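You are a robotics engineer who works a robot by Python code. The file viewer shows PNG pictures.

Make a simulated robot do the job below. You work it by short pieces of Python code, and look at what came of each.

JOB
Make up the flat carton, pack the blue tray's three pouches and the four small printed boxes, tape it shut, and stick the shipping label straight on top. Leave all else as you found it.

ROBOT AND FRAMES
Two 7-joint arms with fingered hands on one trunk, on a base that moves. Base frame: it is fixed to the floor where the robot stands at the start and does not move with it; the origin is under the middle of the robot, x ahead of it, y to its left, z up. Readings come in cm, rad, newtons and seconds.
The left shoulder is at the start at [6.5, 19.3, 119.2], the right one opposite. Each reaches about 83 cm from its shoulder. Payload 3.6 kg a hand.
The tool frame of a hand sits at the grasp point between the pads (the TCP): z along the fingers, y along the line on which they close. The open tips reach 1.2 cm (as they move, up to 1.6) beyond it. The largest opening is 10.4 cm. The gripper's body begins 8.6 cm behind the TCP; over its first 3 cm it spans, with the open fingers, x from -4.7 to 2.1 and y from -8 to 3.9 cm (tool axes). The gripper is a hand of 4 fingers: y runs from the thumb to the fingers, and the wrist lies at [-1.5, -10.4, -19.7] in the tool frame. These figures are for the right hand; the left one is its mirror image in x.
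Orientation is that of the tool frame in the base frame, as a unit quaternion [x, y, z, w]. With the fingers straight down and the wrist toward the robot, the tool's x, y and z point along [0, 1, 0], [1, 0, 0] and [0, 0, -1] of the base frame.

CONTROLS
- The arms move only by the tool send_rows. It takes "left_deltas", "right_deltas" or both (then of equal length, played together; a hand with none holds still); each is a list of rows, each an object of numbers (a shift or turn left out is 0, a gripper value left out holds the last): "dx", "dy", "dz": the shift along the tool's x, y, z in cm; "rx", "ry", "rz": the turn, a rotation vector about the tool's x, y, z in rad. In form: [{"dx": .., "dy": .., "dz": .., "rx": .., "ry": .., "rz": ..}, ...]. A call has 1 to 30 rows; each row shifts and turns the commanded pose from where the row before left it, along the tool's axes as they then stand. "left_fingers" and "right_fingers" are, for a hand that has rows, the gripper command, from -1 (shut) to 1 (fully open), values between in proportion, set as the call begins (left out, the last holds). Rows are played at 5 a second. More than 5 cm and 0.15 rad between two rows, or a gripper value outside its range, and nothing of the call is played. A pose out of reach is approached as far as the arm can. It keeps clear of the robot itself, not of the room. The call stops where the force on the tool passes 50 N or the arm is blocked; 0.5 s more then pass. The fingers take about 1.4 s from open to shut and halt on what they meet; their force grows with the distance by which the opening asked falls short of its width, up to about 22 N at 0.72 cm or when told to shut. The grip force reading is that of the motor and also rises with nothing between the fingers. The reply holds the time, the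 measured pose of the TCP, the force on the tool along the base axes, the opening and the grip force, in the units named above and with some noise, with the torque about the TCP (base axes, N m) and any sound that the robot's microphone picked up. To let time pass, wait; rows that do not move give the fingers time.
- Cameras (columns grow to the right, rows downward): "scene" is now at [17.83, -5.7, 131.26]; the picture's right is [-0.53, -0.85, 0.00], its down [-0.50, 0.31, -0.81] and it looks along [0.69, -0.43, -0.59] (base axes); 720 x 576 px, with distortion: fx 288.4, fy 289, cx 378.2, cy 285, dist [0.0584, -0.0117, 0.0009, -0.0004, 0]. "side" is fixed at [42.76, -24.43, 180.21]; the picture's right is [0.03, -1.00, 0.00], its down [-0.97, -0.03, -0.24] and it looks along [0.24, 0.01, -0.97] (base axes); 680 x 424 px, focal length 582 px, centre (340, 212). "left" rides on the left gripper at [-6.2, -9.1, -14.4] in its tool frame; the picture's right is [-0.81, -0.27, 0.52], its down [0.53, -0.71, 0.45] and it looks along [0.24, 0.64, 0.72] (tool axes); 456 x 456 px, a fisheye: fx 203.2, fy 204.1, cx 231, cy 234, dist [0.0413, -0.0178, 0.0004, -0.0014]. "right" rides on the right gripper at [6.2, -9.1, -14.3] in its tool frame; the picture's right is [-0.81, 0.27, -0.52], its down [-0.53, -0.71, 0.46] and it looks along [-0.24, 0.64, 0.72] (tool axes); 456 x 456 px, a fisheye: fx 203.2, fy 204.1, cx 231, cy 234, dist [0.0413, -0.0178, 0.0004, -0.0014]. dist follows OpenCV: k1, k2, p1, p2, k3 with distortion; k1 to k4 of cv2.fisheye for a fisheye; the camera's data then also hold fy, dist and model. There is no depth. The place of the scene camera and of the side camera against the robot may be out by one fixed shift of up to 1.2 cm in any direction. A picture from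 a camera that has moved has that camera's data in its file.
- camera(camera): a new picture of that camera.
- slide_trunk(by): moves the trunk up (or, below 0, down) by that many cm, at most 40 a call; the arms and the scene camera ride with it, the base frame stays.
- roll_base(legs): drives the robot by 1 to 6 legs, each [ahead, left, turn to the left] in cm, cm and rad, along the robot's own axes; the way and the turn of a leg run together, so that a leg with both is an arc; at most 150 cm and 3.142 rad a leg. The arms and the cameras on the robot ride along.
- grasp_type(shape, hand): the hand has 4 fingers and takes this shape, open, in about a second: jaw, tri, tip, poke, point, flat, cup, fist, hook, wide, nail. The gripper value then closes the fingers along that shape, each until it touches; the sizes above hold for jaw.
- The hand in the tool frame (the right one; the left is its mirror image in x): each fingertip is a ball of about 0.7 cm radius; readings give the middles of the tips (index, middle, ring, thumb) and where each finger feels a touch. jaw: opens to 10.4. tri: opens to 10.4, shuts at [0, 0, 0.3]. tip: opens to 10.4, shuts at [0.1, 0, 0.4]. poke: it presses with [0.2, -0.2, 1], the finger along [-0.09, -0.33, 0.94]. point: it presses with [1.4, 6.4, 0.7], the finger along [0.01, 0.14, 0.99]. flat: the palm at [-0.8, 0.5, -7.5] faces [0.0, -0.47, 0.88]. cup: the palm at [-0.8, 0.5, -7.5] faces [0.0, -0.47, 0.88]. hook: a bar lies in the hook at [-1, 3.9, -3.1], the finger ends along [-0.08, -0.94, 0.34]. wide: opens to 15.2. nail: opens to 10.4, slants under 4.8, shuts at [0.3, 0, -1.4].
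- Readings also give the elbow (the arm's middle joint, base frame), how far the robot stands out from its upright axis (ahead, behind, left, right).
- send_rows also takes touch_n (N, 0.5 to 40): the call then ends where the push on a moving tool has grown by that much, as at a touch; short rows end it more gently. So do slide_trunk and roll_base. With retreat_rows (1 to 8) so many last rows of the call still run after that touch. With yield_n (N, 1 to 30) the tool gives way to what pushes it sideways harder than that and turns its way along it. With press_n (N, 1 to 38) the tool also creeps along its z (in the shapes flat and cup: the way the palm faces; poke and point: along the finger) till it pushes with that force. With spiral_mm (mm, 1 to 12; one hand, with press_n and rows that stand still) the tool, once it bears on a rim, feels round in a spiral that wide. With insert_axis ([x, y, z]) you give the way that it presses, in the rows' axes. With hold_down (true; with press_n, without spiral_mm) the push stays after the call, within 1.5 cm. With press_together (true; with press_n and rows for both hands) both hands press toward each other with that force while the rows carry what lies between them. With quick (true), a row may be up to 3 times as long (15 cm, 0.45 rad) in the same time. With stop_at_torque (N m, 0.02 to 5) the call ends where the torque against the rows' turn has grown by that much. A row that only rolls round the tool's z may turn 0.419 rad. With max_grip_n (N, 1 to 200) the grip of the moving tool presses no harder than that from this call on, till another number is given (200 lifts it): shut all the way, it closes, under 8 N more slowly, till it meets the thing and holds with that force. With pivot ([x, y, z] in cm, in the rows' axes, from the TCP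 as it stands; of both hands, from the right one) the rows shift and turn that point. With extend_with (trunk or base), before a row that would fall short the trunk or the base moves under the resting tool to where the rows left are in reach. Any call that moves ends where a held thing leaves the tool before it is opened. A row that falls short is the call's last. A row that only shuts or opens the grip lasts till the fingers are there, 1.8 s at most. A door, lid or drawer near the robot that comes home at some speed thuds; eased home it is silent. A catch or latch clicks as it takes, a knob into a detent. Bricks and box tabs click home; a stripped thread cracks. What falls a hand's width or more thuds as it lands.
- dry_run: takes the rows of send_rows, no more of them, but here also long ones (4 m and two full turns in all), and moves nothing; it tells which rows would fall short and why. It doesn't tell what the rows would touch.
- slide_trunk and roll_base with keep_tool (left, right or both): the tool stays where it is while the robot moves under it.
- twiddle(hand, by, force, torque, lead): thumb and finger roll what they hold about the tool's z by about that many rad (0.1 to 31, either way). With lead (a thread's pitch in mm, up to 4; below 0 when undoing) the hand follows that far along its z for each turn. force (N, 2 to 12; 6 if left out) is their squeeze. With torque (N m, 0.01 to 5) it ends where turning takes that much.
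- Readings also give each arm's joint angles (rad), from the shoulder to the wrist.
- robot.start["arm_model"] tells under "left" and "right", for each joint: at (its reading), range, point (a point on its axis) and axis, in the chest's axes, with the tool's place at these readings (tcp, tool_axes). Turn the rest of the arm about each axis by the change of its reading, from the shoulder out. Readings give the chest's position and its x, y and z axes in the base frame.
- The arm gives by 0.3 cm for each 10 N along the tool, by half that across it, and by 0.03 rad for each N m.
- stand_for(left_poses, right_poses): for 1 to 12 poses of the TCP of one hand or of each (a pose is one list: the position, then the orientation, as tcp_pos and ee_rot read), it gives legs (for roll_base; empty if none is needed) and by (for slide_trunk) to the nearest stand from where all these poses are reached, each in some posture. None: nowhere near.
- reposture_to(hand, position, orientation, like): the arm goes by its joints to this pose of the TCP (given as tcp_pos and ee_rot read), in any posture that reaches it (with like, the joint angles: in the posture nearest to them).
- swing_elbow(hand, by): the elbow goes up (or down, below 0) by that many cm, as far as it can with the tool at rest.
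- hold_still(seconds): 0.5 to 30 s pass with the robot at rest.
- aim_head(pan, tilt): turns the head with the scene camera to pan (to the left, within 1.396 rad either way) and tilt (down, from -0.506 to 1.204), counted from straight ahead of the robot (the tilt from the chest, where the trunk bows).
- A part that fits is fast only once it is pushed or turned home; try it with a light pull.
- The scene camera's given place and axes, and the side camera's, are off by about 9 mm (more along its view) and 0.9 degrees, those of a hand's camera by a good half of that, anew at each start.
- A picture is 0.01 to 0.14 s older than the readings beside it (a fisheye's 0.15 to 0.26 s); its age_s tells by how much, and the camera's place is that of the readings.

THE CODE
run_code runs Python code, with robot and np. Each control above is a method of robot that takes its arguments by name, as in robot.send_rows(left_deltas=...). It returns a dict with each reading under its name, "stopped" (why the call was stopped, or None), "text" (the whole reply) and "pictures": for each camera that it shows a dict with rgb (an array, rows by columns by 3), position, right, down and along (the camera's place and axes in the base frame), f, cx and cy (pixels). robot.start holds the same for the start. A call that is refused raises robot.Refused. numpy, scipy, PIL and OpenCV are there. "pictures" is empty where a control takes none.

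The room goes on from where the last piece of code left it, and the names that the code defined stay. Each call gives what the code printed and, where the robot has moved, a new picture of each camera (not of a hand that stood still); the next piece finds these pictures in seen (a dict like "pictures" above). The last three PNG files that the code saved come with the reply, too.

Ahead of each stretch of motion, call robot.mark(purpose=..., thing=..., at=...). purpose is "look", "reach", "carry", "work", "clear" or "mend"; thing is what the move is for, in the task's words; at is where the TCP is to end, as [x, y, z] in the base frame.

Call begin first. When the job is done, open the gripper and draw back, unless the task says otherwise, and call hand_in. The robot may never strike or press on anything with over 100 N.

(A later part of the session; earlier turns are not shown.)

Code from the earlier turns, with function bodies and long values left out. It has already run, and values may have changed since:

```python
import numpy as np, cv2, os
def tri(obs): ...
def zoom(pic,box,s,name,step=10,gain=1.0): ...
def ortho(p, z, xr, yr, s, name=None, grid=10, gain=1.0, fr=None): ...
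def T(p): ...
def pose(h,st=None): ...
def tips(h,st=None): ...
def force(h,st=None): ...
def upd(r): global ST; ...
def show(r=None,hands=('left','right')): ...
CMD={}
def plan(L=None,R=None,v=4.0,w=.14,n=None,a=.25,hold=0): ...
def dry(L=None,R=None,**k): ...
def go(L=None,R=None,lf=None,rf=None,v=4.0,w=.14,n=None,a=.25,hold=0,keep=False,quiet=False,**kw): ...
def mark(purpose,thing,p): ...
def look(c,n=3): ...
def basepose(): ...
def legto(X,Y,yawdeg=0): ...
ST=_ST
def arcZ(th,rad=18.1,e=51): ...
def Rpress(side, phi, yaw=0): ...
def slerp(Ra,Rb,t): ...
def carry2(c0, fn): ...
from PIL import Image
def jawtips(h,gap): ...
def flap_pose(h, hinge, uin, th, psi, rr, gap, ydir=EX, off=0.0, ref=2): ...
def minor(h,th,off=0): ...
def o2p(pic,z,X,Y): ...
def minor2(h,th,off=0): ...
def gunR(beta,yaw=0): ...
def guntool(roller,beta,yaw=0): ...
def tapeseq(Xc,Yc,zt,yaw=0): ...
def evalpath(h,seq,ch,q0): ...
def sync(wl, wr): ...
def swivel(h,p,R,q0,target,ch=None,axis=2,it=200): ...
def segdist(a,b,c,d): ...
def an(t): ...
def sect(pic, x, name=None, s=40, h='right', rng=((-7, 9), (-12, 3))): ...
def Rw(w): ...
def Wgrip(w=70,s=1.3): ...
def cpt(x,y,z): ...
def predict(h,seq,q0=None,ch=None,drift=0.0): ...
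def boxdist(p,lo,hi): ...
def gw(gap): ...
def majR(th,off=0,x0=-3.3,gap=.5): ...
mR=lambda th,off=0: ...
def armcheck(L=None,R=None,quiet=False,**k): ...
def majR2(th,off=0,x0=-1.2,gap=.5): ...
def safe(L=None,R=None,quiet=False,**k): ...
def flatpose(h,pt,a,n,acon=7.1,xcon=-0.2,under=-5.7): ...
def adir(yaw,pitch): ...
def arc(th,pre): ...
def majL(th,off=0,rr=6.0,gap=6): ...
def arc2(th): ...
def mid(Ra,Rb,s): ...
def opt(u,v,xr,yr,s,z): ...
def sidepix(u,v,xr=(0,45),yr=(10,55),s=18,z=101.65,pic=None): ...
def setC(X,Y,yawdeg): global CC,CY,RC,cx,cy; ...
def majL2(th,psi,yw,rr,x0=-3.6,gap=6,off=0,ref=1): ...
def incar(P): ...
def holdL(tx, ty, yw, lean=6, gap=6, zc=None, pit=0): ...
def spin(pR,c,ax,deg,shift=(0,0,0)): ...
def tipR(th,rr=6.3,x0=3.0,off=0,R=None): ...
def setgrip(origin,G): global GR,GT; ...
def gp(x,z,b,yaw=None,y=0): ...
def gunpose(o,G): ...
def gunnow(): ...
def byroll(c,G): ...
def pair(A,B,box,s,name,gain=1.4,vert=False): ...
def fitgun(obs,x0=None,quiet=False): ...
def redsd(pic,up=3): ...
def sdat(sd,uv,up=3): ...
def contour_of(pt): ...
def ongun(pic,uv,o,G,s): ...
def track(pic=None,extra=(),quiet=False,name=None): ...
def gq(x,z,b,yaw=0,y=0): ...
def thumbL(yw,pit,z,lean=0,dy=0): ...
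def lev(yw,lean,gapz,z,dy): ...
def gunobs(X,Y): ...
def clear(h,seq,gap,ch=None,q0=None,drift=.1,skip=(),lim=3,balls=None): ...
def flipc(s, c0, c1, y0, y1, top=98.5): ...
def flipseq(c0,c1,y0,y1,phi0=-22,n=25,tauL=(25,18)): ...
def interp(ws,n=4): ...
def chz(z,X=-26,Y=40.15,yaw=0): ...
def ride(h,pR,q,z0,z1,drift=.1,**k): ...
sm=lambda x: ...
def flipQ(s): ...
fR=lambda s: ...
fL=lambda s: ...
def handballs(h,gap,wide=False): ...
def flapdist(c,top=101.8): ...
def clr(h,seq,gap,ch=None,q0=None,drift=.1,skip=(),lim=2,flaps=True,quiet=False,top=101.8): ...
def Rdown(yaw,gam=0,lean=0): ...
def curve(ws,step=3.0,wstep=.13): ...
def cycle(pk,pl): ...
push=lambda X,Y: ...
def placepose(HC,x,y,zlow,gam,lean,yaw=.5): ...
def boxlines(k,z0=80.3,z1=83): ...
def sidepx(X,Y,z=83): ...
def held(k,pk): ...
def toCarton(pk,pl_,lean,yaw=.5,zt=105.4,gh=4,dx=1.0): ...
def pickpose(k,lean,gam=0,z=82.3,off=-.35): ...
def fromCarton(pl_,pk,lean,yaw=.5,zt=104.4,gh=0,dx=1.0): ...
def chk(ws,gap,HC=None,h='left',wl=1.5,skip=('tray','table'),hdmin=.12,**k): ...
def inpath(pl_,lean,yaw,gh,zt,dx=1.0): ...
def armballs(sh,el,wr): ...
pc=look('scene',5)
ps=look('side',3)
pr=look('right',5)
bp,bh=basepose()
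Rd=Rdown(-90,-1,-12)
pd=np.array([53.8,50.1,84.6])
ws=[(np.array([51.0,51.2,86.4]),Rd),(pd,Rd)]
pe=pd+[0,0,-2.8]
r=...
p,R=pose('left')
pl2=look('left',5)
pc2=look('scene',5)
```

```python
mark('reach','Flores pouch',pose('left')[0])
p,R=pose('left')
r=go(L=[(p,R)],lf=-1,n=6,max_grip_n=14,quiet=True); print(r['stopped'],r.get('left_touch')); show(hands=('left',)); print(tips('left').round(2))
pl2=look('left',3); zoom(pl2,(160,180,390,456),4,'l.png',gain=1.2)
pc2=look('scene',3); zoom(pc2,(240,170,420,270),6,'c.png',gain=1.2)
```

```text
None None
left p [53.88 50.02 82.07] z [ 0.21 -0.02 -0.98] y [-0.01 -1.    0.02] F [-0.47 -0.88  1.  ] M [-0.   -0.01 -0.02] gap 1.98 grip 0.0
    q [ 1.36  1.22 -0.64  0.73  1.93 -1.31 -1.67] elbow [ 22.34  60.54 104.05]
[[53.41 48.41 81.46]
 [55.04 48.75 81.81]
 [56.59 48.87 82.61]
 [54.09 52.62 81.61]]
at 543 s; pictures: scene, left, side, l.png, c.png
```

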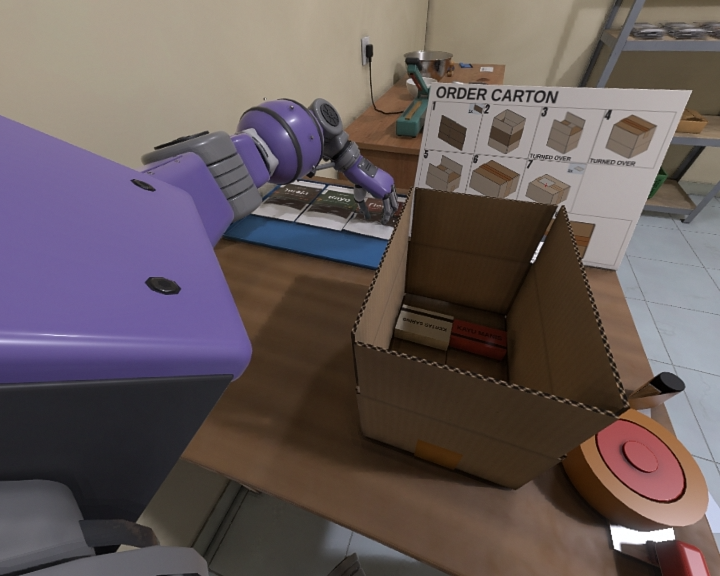

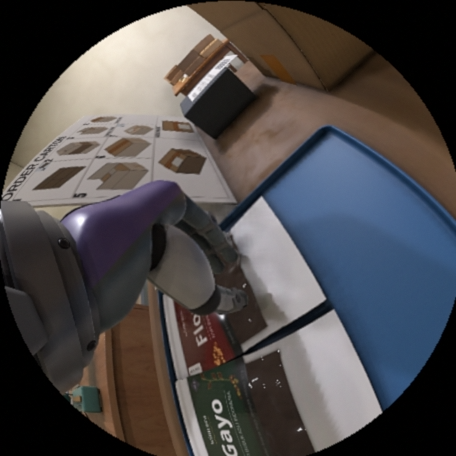

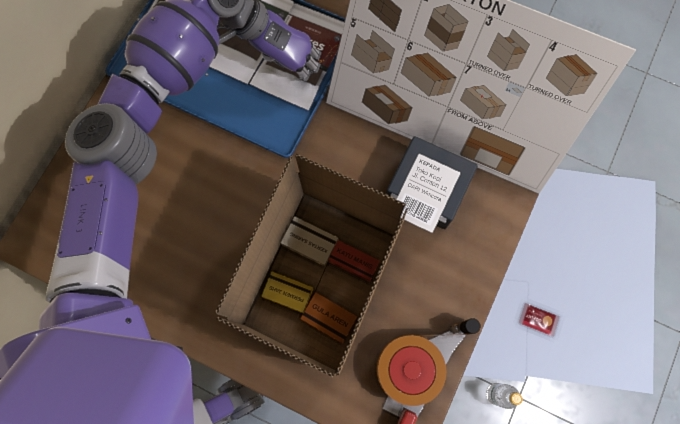

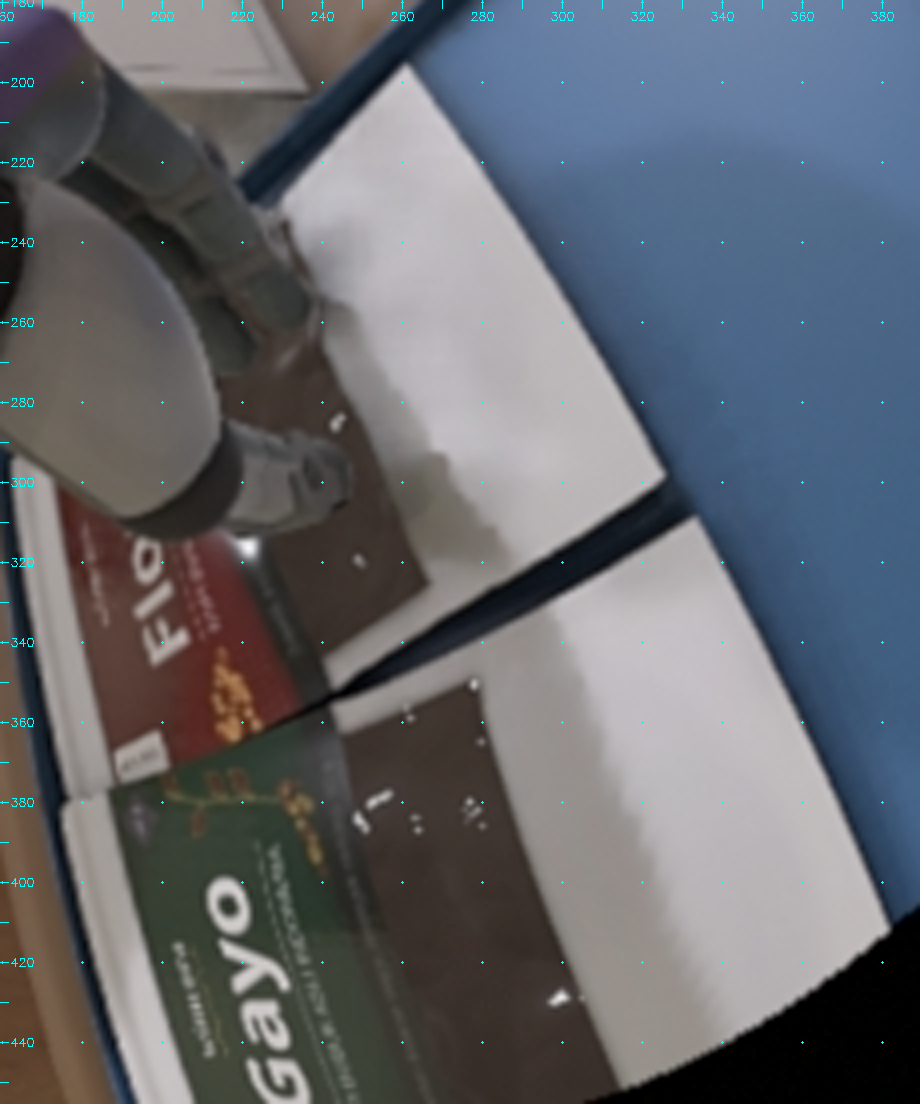

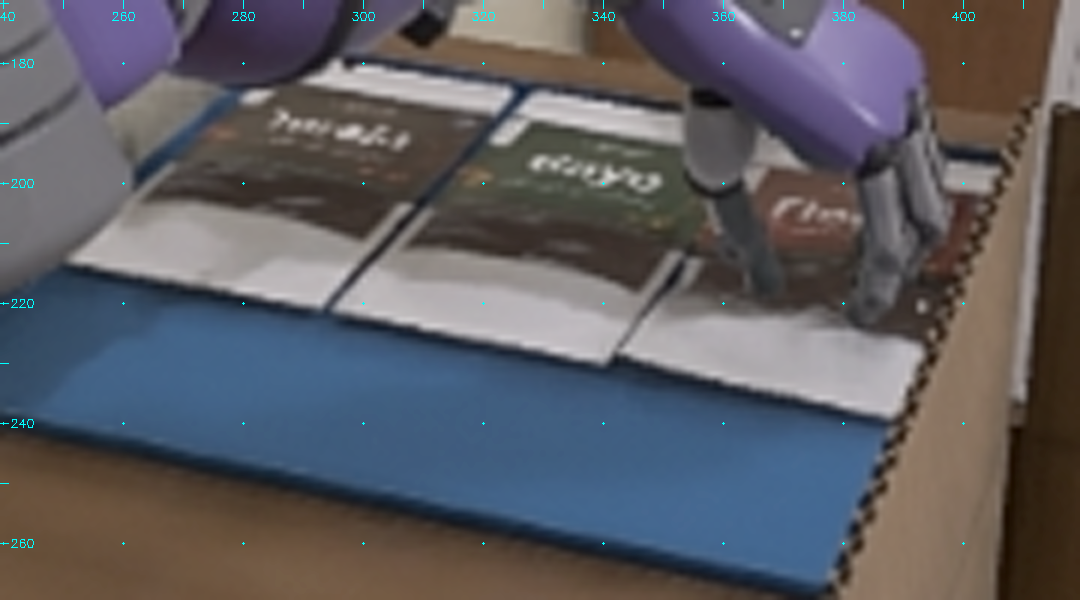

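```python
r=go(L=[(p,R)],lf=-1,n=3,quiet=True); print(r['stopped'],r.get('left_touch')); show(hands=('left',)); print(tips('left').round(2))
pl2=look('left',3); zoom(pl2,(160,180,390,456),4,'l.png',gain=1.2)
pc2=look('scene',3); zoom(pc2,(240,170,420,270),6,'c.png',gain=1.2)
```

```text
None None
left p [53.75 50.06 82.2 ] z [ 0.21 -0.02 -0.98] y [-0.01 -1.    0.01] F [0.64 0.52 3.6 ] M [0.03 0.01 0.01] gap 1.09 grip 14.1
    q [ 1.36  1.22 -0.64  0.73  1.93 -1.31 -1.67] elbow [ 22.51  60.57 103.9 ]
[[53.21 49.15 81.81]
 [54.91 49.36 82.08]
 [56.38 49.66 82.75]
 [53.8  51.42 81.99]]
at 547 s; pictures: scene, left, side, l.png, c.png
```

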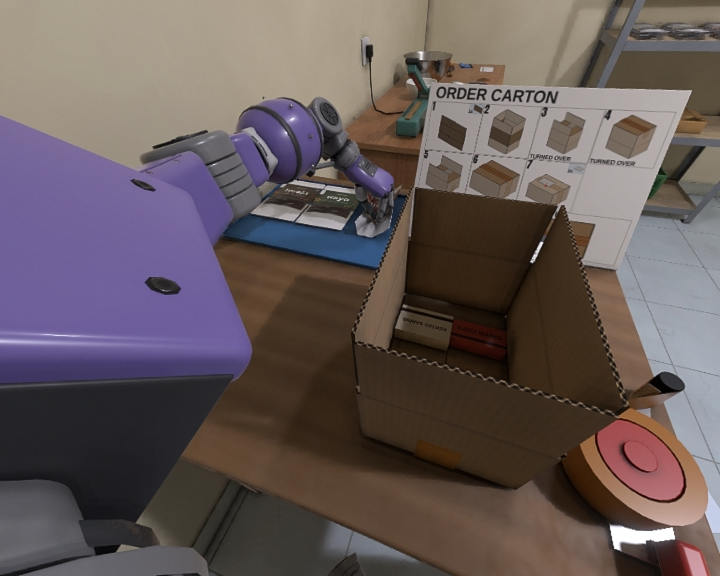

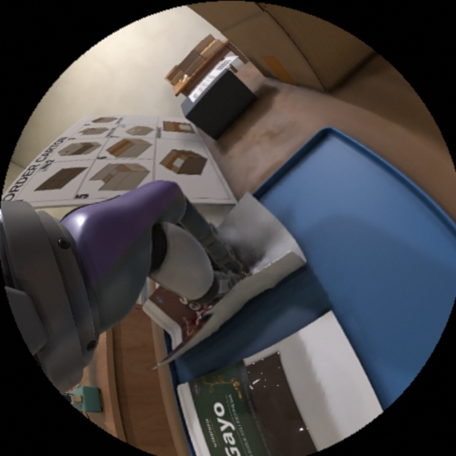

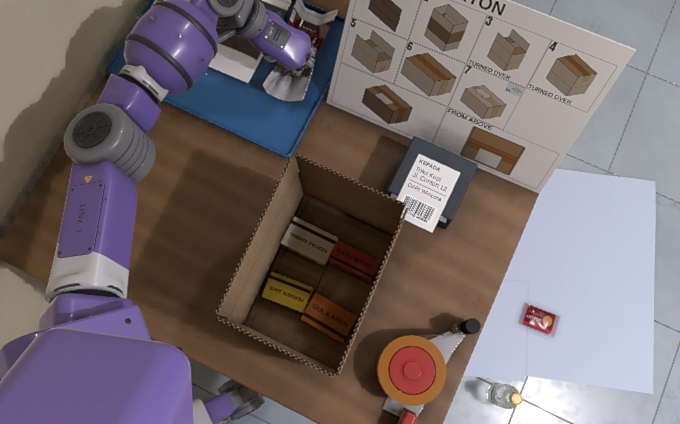

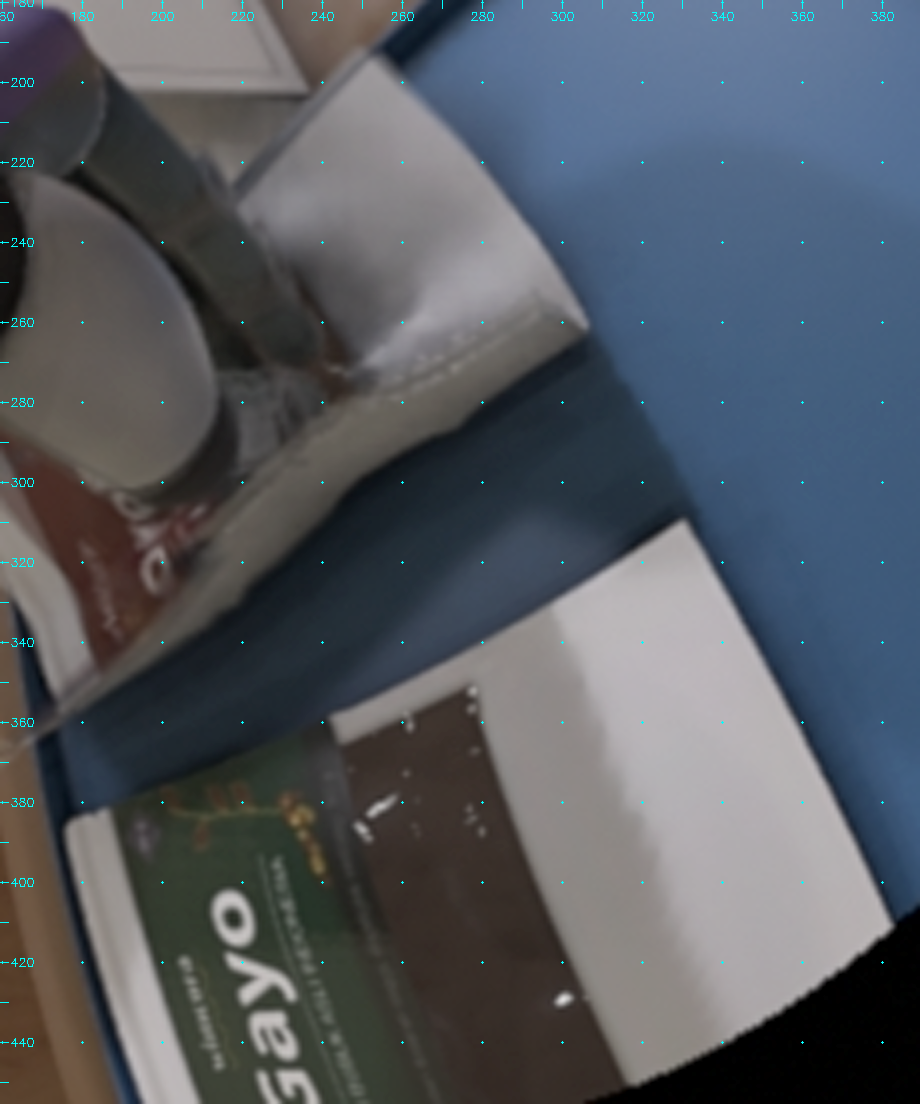

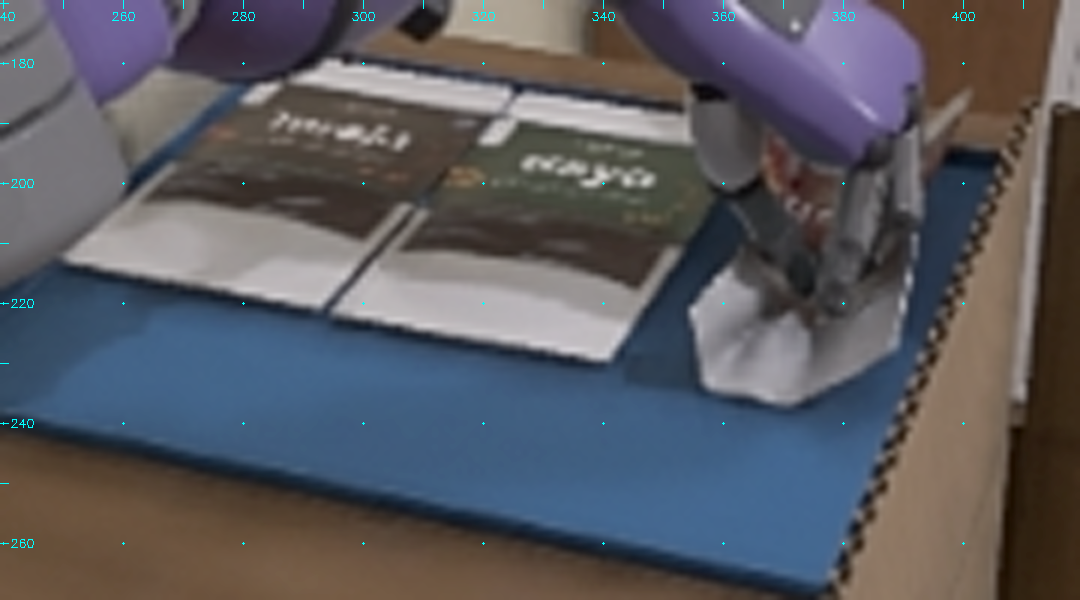

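```python
mark('carry','Flores pouch',cpt(-2,0,88))
p,R=pose('left')
r=go(L=[(p+[-.3,.2,2],R),(p+[-2.5,1.5,8],R)],v=1.8,quiet=True); print(r['stopped']); show(hands=('left',))
pl2=look('left',3); zoom(pl2,(130,150,390,456),3,'l.png',gain=1.2)
pc2=look('scene',3); zoom(pc2,(280,130,440,260),6,'c.png',gain=1.2)
```

```text
None
left p [51.27 51.64 89.98] z [ 0.21 -0.01 -0.98] y [-0.01 -1.    0.01] F [-0.04  0.09 -0.3 ] M [-0.02  0.   -0.04] gap 0.0 grip 14.1
    q [ 1.27  1.43 -0.58  1.01  2.03 -1.33 -1.5 ] elbow [ 19.99  65.19 108.31]
at 552 s; pictures: scene, left, side, l.png, c.png
```

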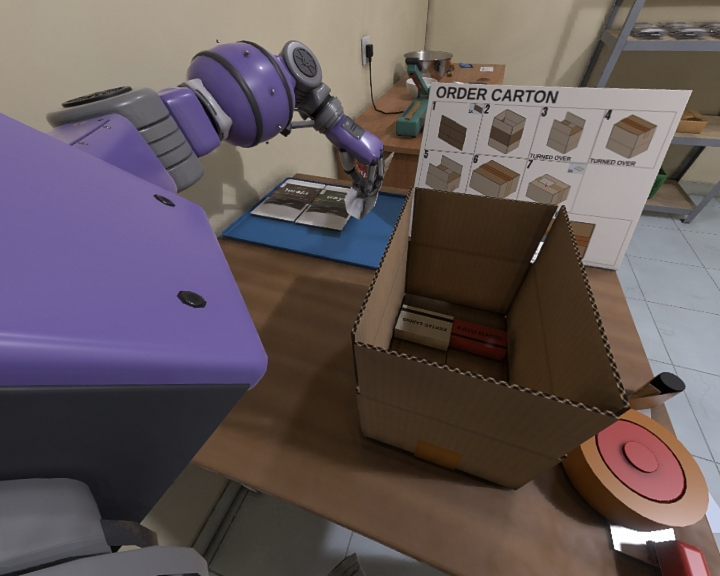

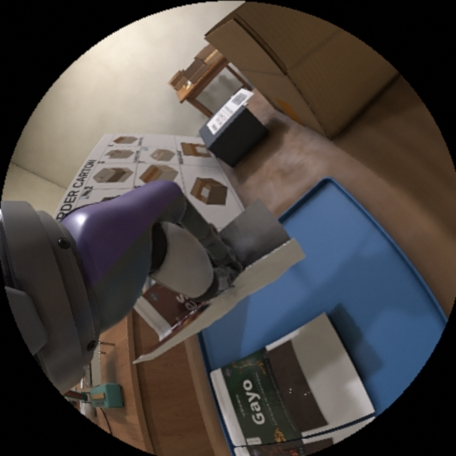

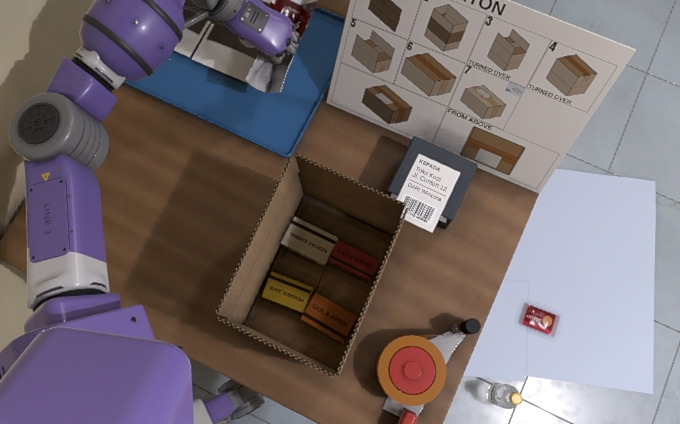

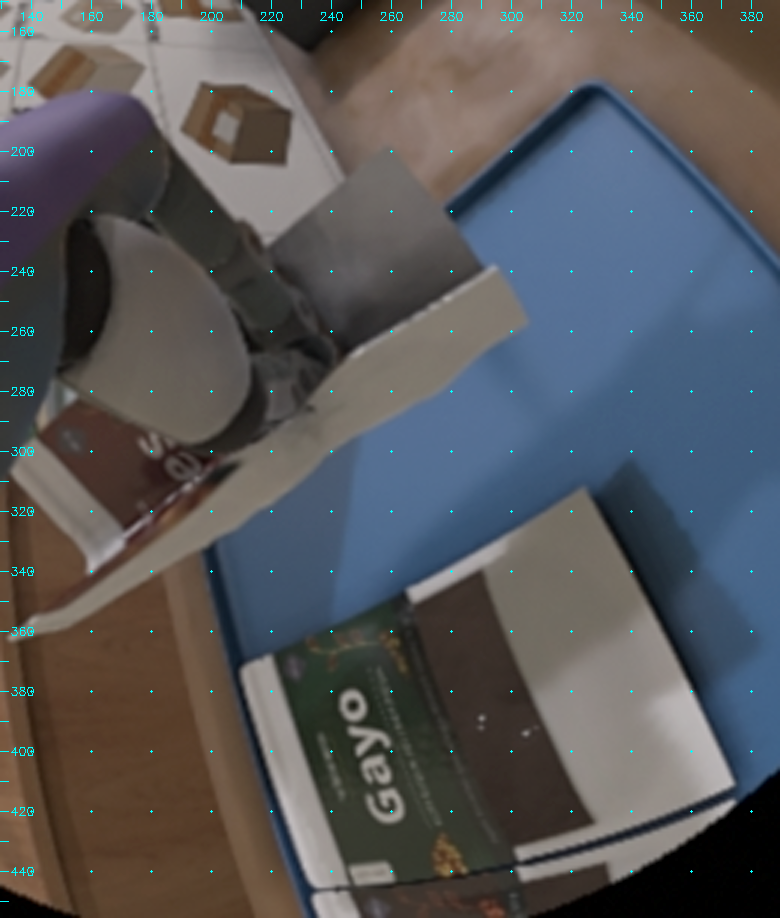

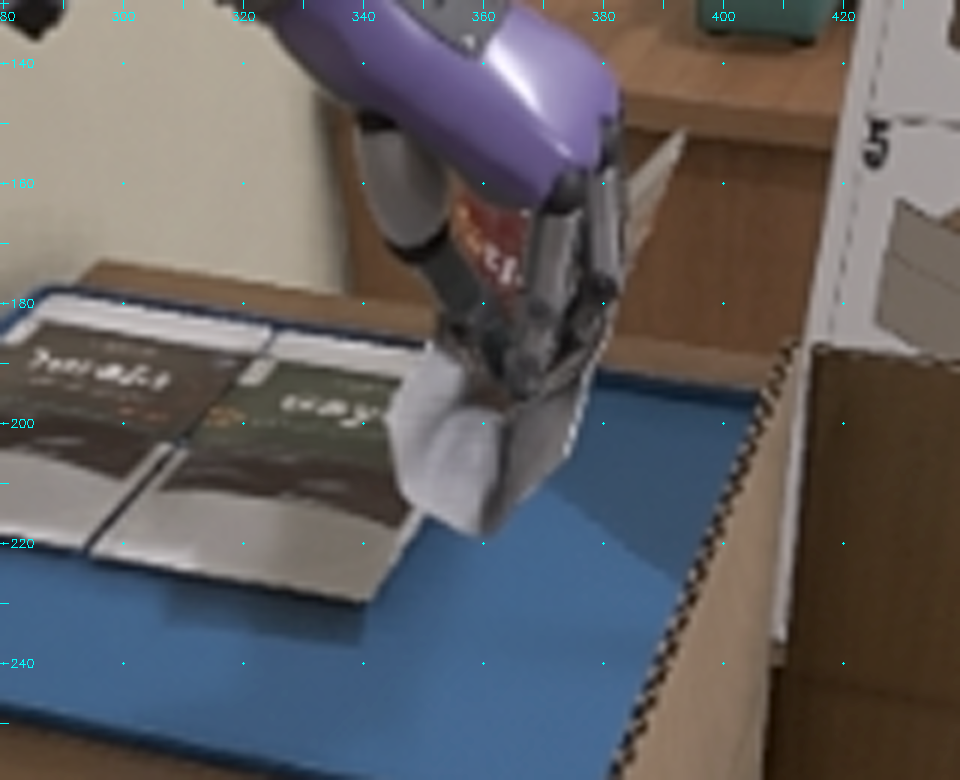

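```python
p,R=pose('left'); ps=look('side')
for nm,a,b in [('nearbot',(305,256),(361,218)),('nearR',(258,199),(375,205)),('nearL',(294,238),(344,199)),('farR',(134,306),(393,151))]:
    X,e=tri([(pl2,a),(pc2,b)]); print(nm,((X-p)@R).round(1),e)
HP=np.array([[x,y,z] for x in(-7.3,12.8) for y in(-4,4) for z in(-2,2.8)])
def pouchpath(x,z,gam=14,zt=106.6,yaw=-88):
    p,R=pose('left')
    return [(np.r_[p[0]-4,p[1]-1,100],Rdown(-90,2,-8)),(np.array([33,42.5,zt]),Rdown(yaw,3,-2)),(cpt(x+1.5,1.5,zt),Rdown(yaw,4,0)),(cpt(x+.2,0,101),Rdown(yaw,6,0)),(cpt(x,0,93),Rdown(yaw,gam-3,0)),(cpt(x,0,z),Rdown(yaw,gam,0))]
ws=pouchpath(-2.7,86)
print(chk(ws,3,HP,v=4.4))
rows,seq=plan(L=ws,v=4.4); pr_=predict('left',seq['left']); print([x[2].round().astype(int).tolist() for x in pr_][::2]); print(np.array([x[0] for x in pr_])[::3].round(2))
```

```text
nearbot [-6.1 -0.3  2.7] [0.7, 0.7]
nearR [-5.7  3.8 -1.9] [0.01, 0.01]
nearL [-6.5 -2.2 -3. ] [0.1, 0.1]
farR [12.7  2.  -1.1] [0.26, 0.26]
left err 0.01 marg 0.05 4 {'wall': (6.7, 'elbow', 10), 'carton:hand': (1.3, 'cam', 22), 'carton:arm': (0.3, 'fneck', 22)} elbow [ 21.  62. 102.]
  held-flap 1.61 9   rows 23 arm-wall 6.6
False
[[20, 65, 108], [20, 65, 109], [19, 66, 111], [17, 68, 113], [15, 70, 115], [14, 70, 116], [17, 68, 113], [23, 61, 108], [22, 61, 107], [22, 62, 105], [21, 62, 103], [21, 62, 102]]
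[[ 1.3   1.43 -0.57  1.01  2.   -1.36 -1.48]
 [ 1.44  1.46 -0.54  1.11  1.91 -1.52 -1.3 ]
 [ 1.46  1.61 -0.51  1.42  2.01 -1.55 -1.  ]
 [ 1.48  1.76 -0.51  1.84  2.14 -1.44 -0.64]
 [ 1.45  1.58 -0.3   2.19  2.02 -1.46 -0.14]
 [ 1.59  1.22 -0.37  2.36  1.82 -1.64  0.24]
 [ 1.29  1.26 -0.5   2.46  1.52 -1.47  0.22]
 [ 1.15  1.24 -0.61  2.45  1.32 -1.39  0.19]]
at 559 s; pictures: scene, side
```

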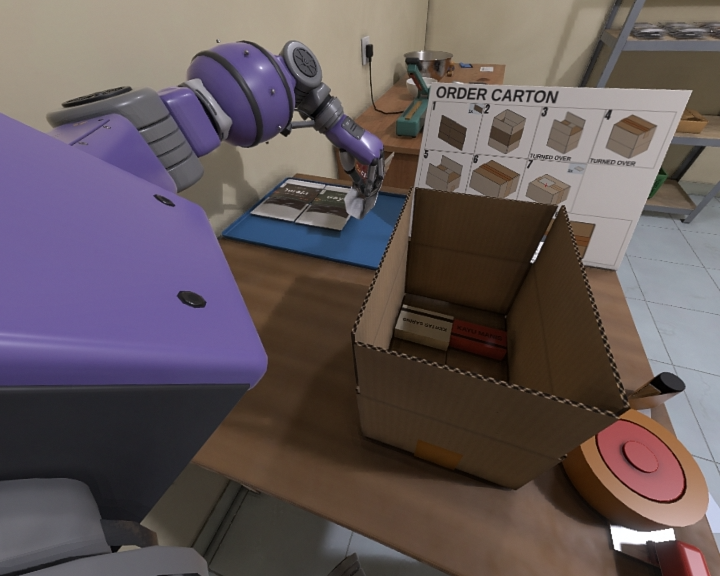

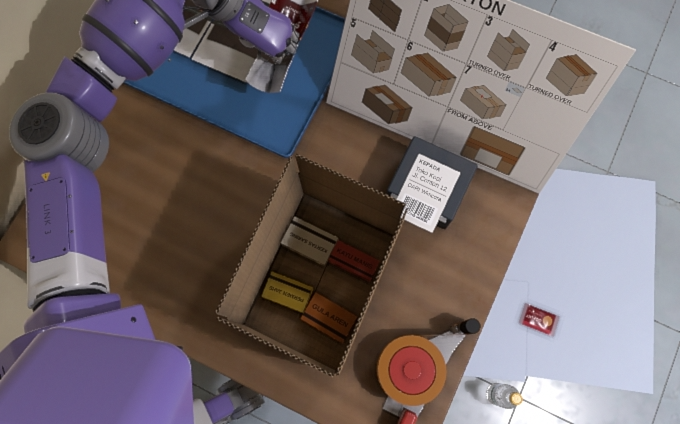

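```python
for ez in (113,117,121):
    q0,pts=swivel('left',*pose('left'),np.array(ST['left_joint angles']),ez); print(pts[3].round(),q0.round(2),end=' '); b=clr('left',seq['left'],3,q0=q0,drift=0,lim=4,skip=('tray','table')); print('   ',[int(x[2][2]) for x in b[0]][::2],b[0][-1][0].round(2))
```

```text
[ 20.  65. 113.] [ 2.75  1.44 -2.41  1.    2.42 -1.18 -1.63] left err 0.01 marg 0.03 1 {'wall': (8.1, 'elbow', 9), 'card': (3.5, 'k3', 4), 'carton:hand': (1.3, 'cam', 22), 'carton:arm': (2.2, 'fneck', 22)} elbow [ 22.  62. 114.]
    [113, 113, 113, 111, 111, 111, 112, 115, 115, 114, 113, 113] [ 2.52  1.32 -2.14  2.44  1.37 -0.99  0.29]
[ 20.  65. 113.] [ 2.85  1.43 -2.54  1.    2.46 -1.16 -1.65] left err 0.01 marg 0.03 1 {'wall': (8.1, 'elbow', 9), 'card': (3.5, 'k3', 4), 'carton:hand': (1.3, 'cam', 22), 'carton:arm': (2.2, 'fneck', 22)} elbow [ 22.  62. 114.]
    [113, 113, 113, 111, 111, 111, 112, 115, 115, 114, 113, 113] [ 2.52  1.32 -2.14  2.44  1.37 -0.99  0.29]
[ 20.  65. 113.] [ 2.85  1.43 -2.54  1.    2.46 -1.16 -1.65] left err 0.01 marg 0.03 1 {'wall': (8.1, 'elbow', 9), 'card': (3.5, 'k3', 4), 'carton:hand': (1.3, 'cam', 22), 'carton:arm': (2.2, 'fneck', 22)} elbow [ 22.  62. 114.]
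    [113, 113, 113, 111, 111, 111, 112, 115, 115, 114, 113, 113] [ 2.52  1.32 -2.14  2.44  1.37 -0.99  0.29]
at 559 s; pictures: none, as the robot has not moved
```

```python
r=go(L=ws[:4],v=4.4,quiet=True); print(r['stopped'],T(np.array(ST['left_elbow'])).round(1),np.round(ST['left_joint angles'],2),ST['left_finger_gap'],[k for k in r if 'leant' in k])
if not r['stopped']:
    ez=T(np.array(ST['left_elbow']))[2]
    if ez<116:
        r=robot.swing_elbow(hand='left',by=round(118-ez,1)); upd(r); print(r['stopped'],T(np.array(ST['left_elbow'])).round(1),np.round(ST['left_joint angles'],2))
    rows,seq=plan(L=ws[4:],v=3); b=clr('left',seq['left'],3,drift=0,lim=4,skip=('tray','table'))[1]
    if b['carton:arm'][0]>1.2 and dry(L=ws[4:],quiet=True,v=3):
        r=go(L=ws[4:],v=3,quiet=True); print(r['stopped'],[k for k in r if 'leant' in k])
show(hands=('left',))
```

```text
None [ 22.3  61.5 107.3] [ 1.52  1.26 -0.42  2.41  1.75 -1.54  0.24] 0.0 []
None [ 21.2  64.  111.9] [ 2.02  1.41 -1.    2.41  1.81 -1.35  0.2 ]
left err 0.00 marg 0.05 4 {'carton:hand': (1.3, 'cam', 6), 'carton:arm': (1.4, 'fneck', 6)} elbow [ 22.  62. 108.]
None []
left p [18.06 28.44 86.13] z [-0.01  0.24 -0.97] y [ 0.03 -0.97 -0.24] F [-0.08  0.18  0.2 ] M [ 0.04 -0.04 -0.03] gap 0.0 grip 13.7
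    q [ 1.67  1.36 -1.23  2.44  1.33 -1.18  0.23] elbow [ 21.78  62.86 108.04]
at 574 s; pictures: scene, left, side
```

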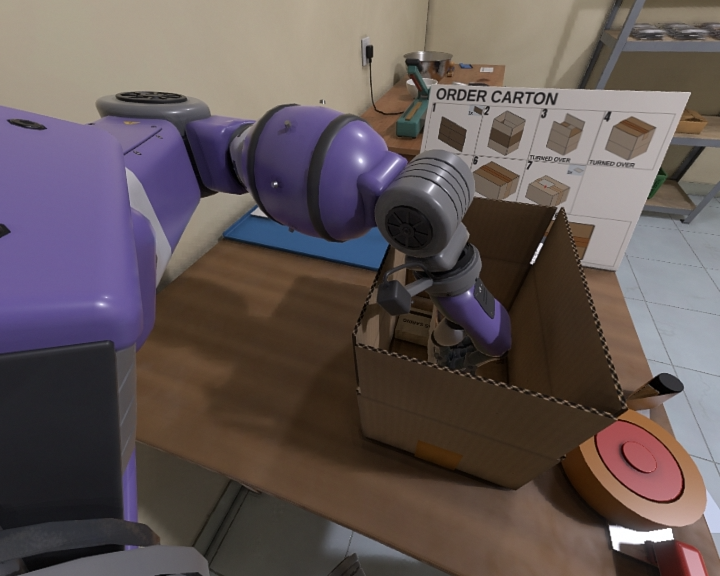

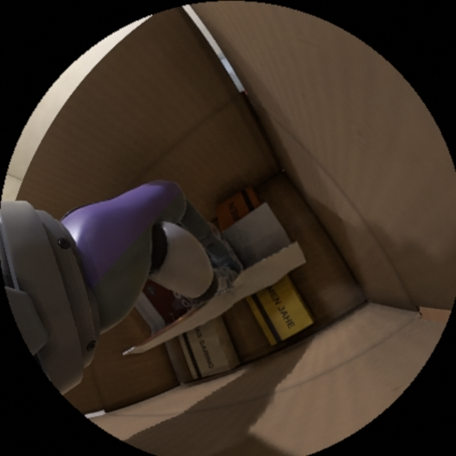

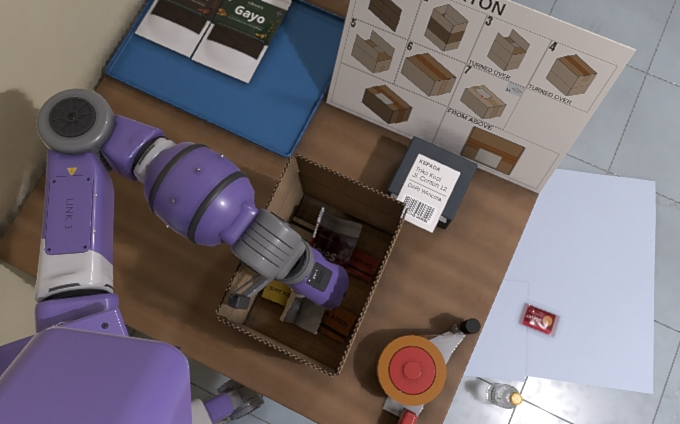

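```python
mark('clear','Flores pouch',cpt(0,0,101))
p,R=pose('left')
r=go(L=[(p,R)],lf=gw(5.5),n=4,quiet=True); print(r['stopped'],ST['left_finger_gap'])
r=go(L=[(cpt(-2.5,0,93),Rdown(-88,11,0))],v=3,quiet=True); print(r['stopped'],[k for k in r if 'leant' in k])
show(hands=('left',))
```

```text
None 5.56
None []
left p [18.23 28.15 92.97] z [-0.01  0.19 -0.98] y [ 0.03 -0.98 -0.19] F [ 0.03 -0.54 -0.2 ] M [-0.    0.01 -0.04] gap 5.54 grip 0.0
    q [ 1.79  1.38 -1.09  2.46  1.55 -1.27  0.22] elbow [ 21.76  63.12 109.79]
at 578 s; pictures: scene, left, side
```

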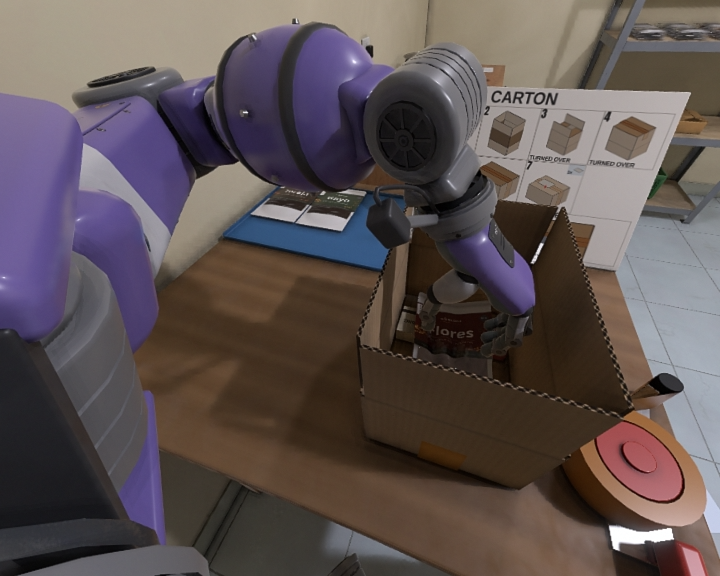

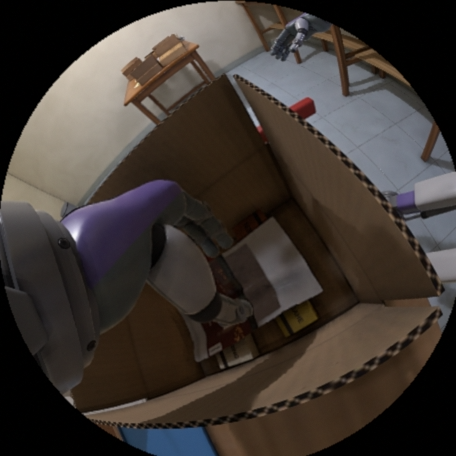

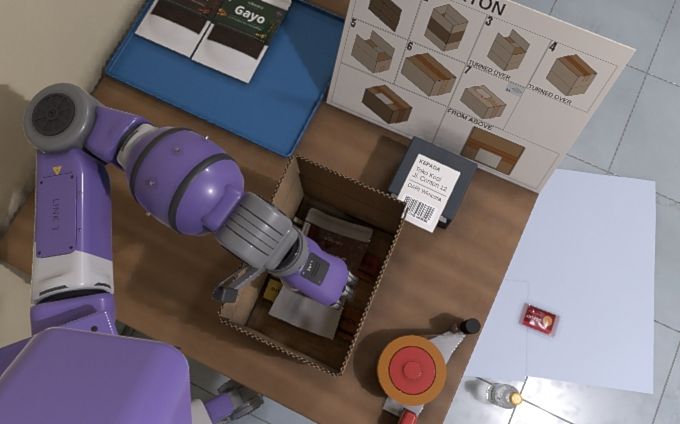

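```python
ps=look('side')
def cartonfit(ps,z=101.7,name='o.png'):
    im=ortho(ps,z,(4,37),(14,42),30,None,grid=2,gain=1.3)
    c=np.array([cpt(a*12.62,b*9.12,0) for a,b in((1,1),(1,-1),(-1,-1),(-1,1))])+[.25,0,0]
    cv2.polylines(im,[np.int32(np.c_[(42-c[:,1])*30,(37-c[:,0])*30])],True,(255,0,255),1); Image.fromarray(im).save(name)
cartonfit(ps)
ortho(ps,81.2,(36,70),(38,84),22,'o2.png',grid=2,gain=1.3)
Rg=Rdown(-65,-1,-11); pg=np.array([54.2,63.2,84.4])
ws=[(cpt(-2.0,0,101),Rdown(-88,6,0)),(cpt(-.5,2,104.6),Rdown(-88,4,0)),(np.array([33,43.5,104.6]),Rdown(-80,3,-4)),(np.array([46.5,57,95]),Rdown(-70,0,-10)),(pg,Rg)]
print(chk(ws+[(pg-[0,0,2.6],Rg)],5.5,None,v=4.4))
```

```text
left err 0.01 marg 0.07 4 {'wall': (4.9, 'elbow', 12), 'carton:hand': (1.5, 'idx', 8)} elbow [ 21.  64. 108.]
  rows 22 arm-wall 4.9
True
at 578 s; pictures: scene, side, o.png, o2.png
```

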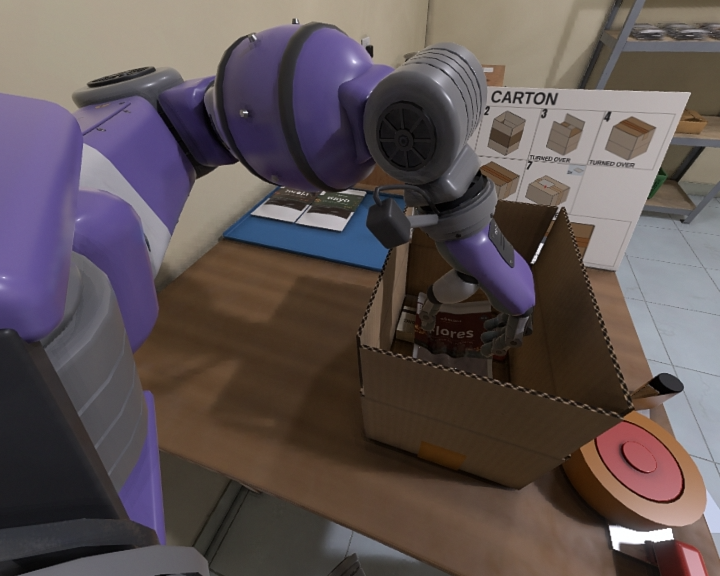

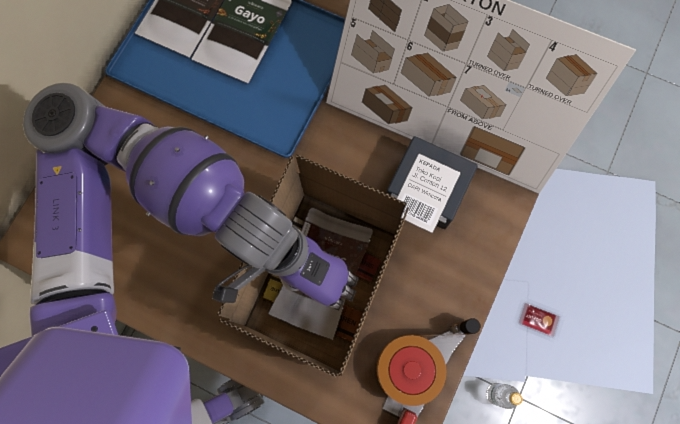

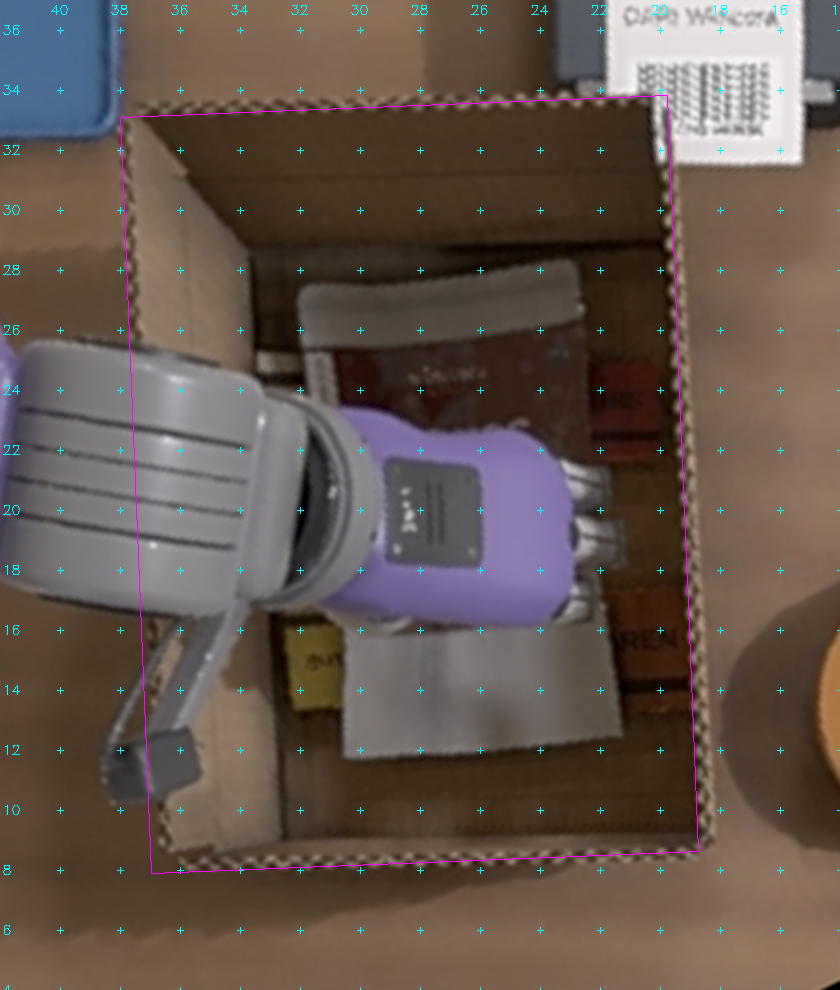

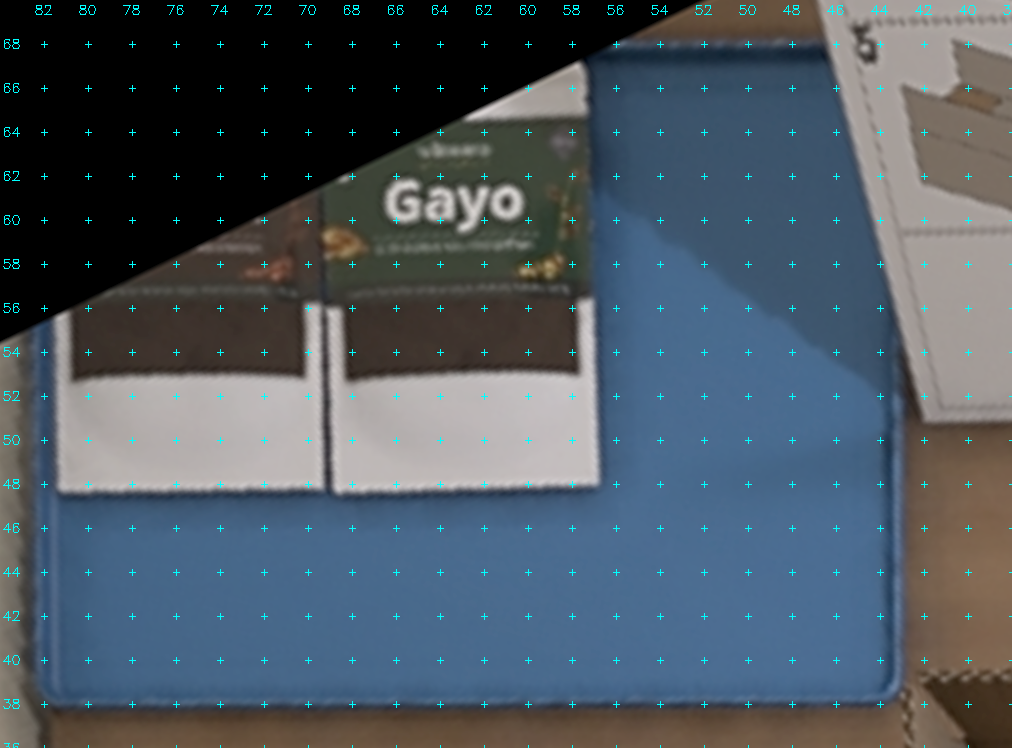

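```python
setC(20.7,28.12,3.0)
pg=np.array([54.2,63.0,84.0]); ws[-1]=(pg,Rg)
mark('reach','Gayo pouch',pg-[0,0,2])
r=go(L=ws[:3],v=4.4,quiet=True); print(r['stopped'],T(np.array(ST['left_elbow'])).round(1),[k for k in r if 'leant' in k])
if not r['stopped'] and chk(ws[3:],5.5,None,v=4.4):
    r=go(L=ws[3:],v=4.0,quiet=True); print(r['stopped'],T(np.array(ST['left_elbow'])).round(1),[k for k in r if 'leant' in k])
    if not r['stopped']:
        r=go(L=[(pg-[0,0,2.1],Rg)],v=.6,touch_n=2,quiet=True); print(r['stopped'])
show(hands=('left',)); print(tips('left').round(2))
```

```text
None [ 12.4  71.5 113.8] []
left err 0.01 marg 0.39 5 {'wall': (4.8, 'elbow', 2)} elbow [ 20.  65. 109.]
  rows 11 arm-wall 4.8
None [ 20.1  65.3 109.3] []
stopped in row 6 (left hand): the force on the tool changed by as much as was asked; the commanded pose now lies on the row's line, as far along as the tool got
left p [54.15 63.07 82.21] z [ 0.18  0.07 -0.98] y [ 0.42 -0.91  0.01] F [-0.48  0.33  0.9 ] M [-0.01 -0.   -0.01] gap 5.48 grip 0.0
    q [ 1.78  1.43 -1.63  0.62  2.57 -1.04 -1.65] elbow [ 20.69  64.5  108.65]
[[55.18 59.7  81.72]
 [56.65 60.44 82.11]
 [57.99 61.02 82.76]
 [52.75 66.27 81.84]]
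at 585 s; pictures: scene, left, side
```

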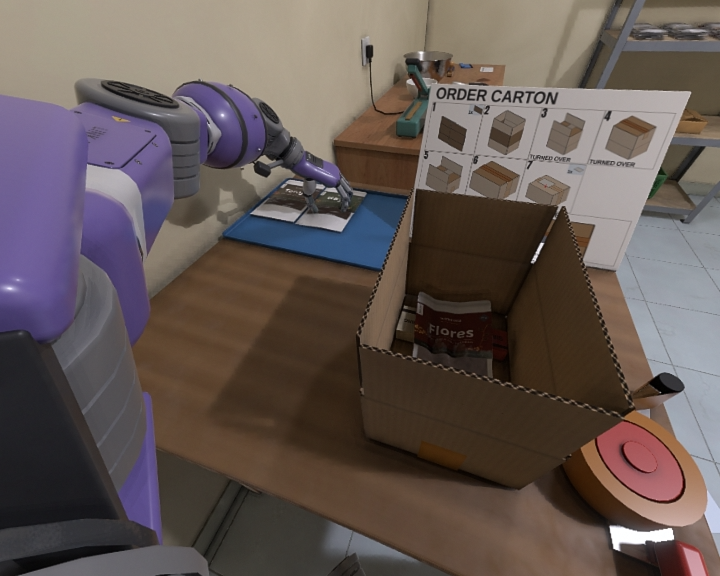

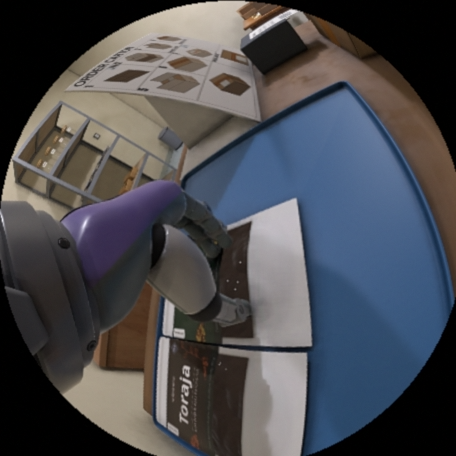

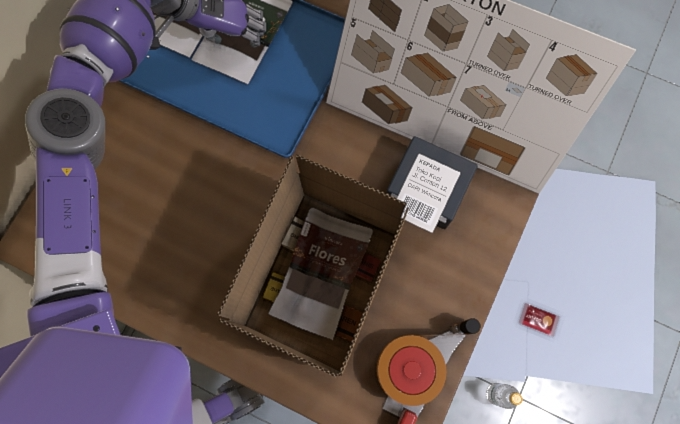

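```python
p,R=pose('left'); p=np.r_[p[:2],82.0]
r=go(L=[(p,R)],n=1,quiet=True)
r=go(L=[(p,R)],lf=-1,n=10,max_grip_n=14,quiet=True); print(r['stopped'],ST['left_finger_gap'],ST['left_grasp_force'],force('left'))
if not r['stopped'] and ST['left_grasp_force']>8:
    mark('carry','Gayo pouch',cpt(-2,0,88))
    r=go(L=[(p+[-.3,-.2,2],R),(p+[-4,-3,8],R)],v=2.2,quiet=True); print(r['stopped'])
show(hands=('left',))
pl2=look('left',1); pc2=look('scene',1); ps=look('side',1)
zoom(pl2,(110,150,390,456),3,'l.png',gain=1.2); zoom(pc2,(260,130,420,260),6,'c.png',gain=1.2)
```

```text
None 1.73 13.5 [-0.91  1.01  3.2 ]
stopped in row 4 (left hand): the held thing left the tool; the commanded pose is now the measured one
left p [53.46 62.75 84.96] z [ 0.18  0.07 -0.98] y [ 0.42 -0.91  0.01] F [-1.12 -0.19 -0.3 ] M [-0.02 -0.01  0.01] gap 0.03 grip 0.1
    q [ 1.85  1.52 -1.58  0.79  2.42 -1.03 -1.53] elbow [ 18.68  66.16 110.04]
at 590 s; pictures: scene, left, side, l.png, c.png
```

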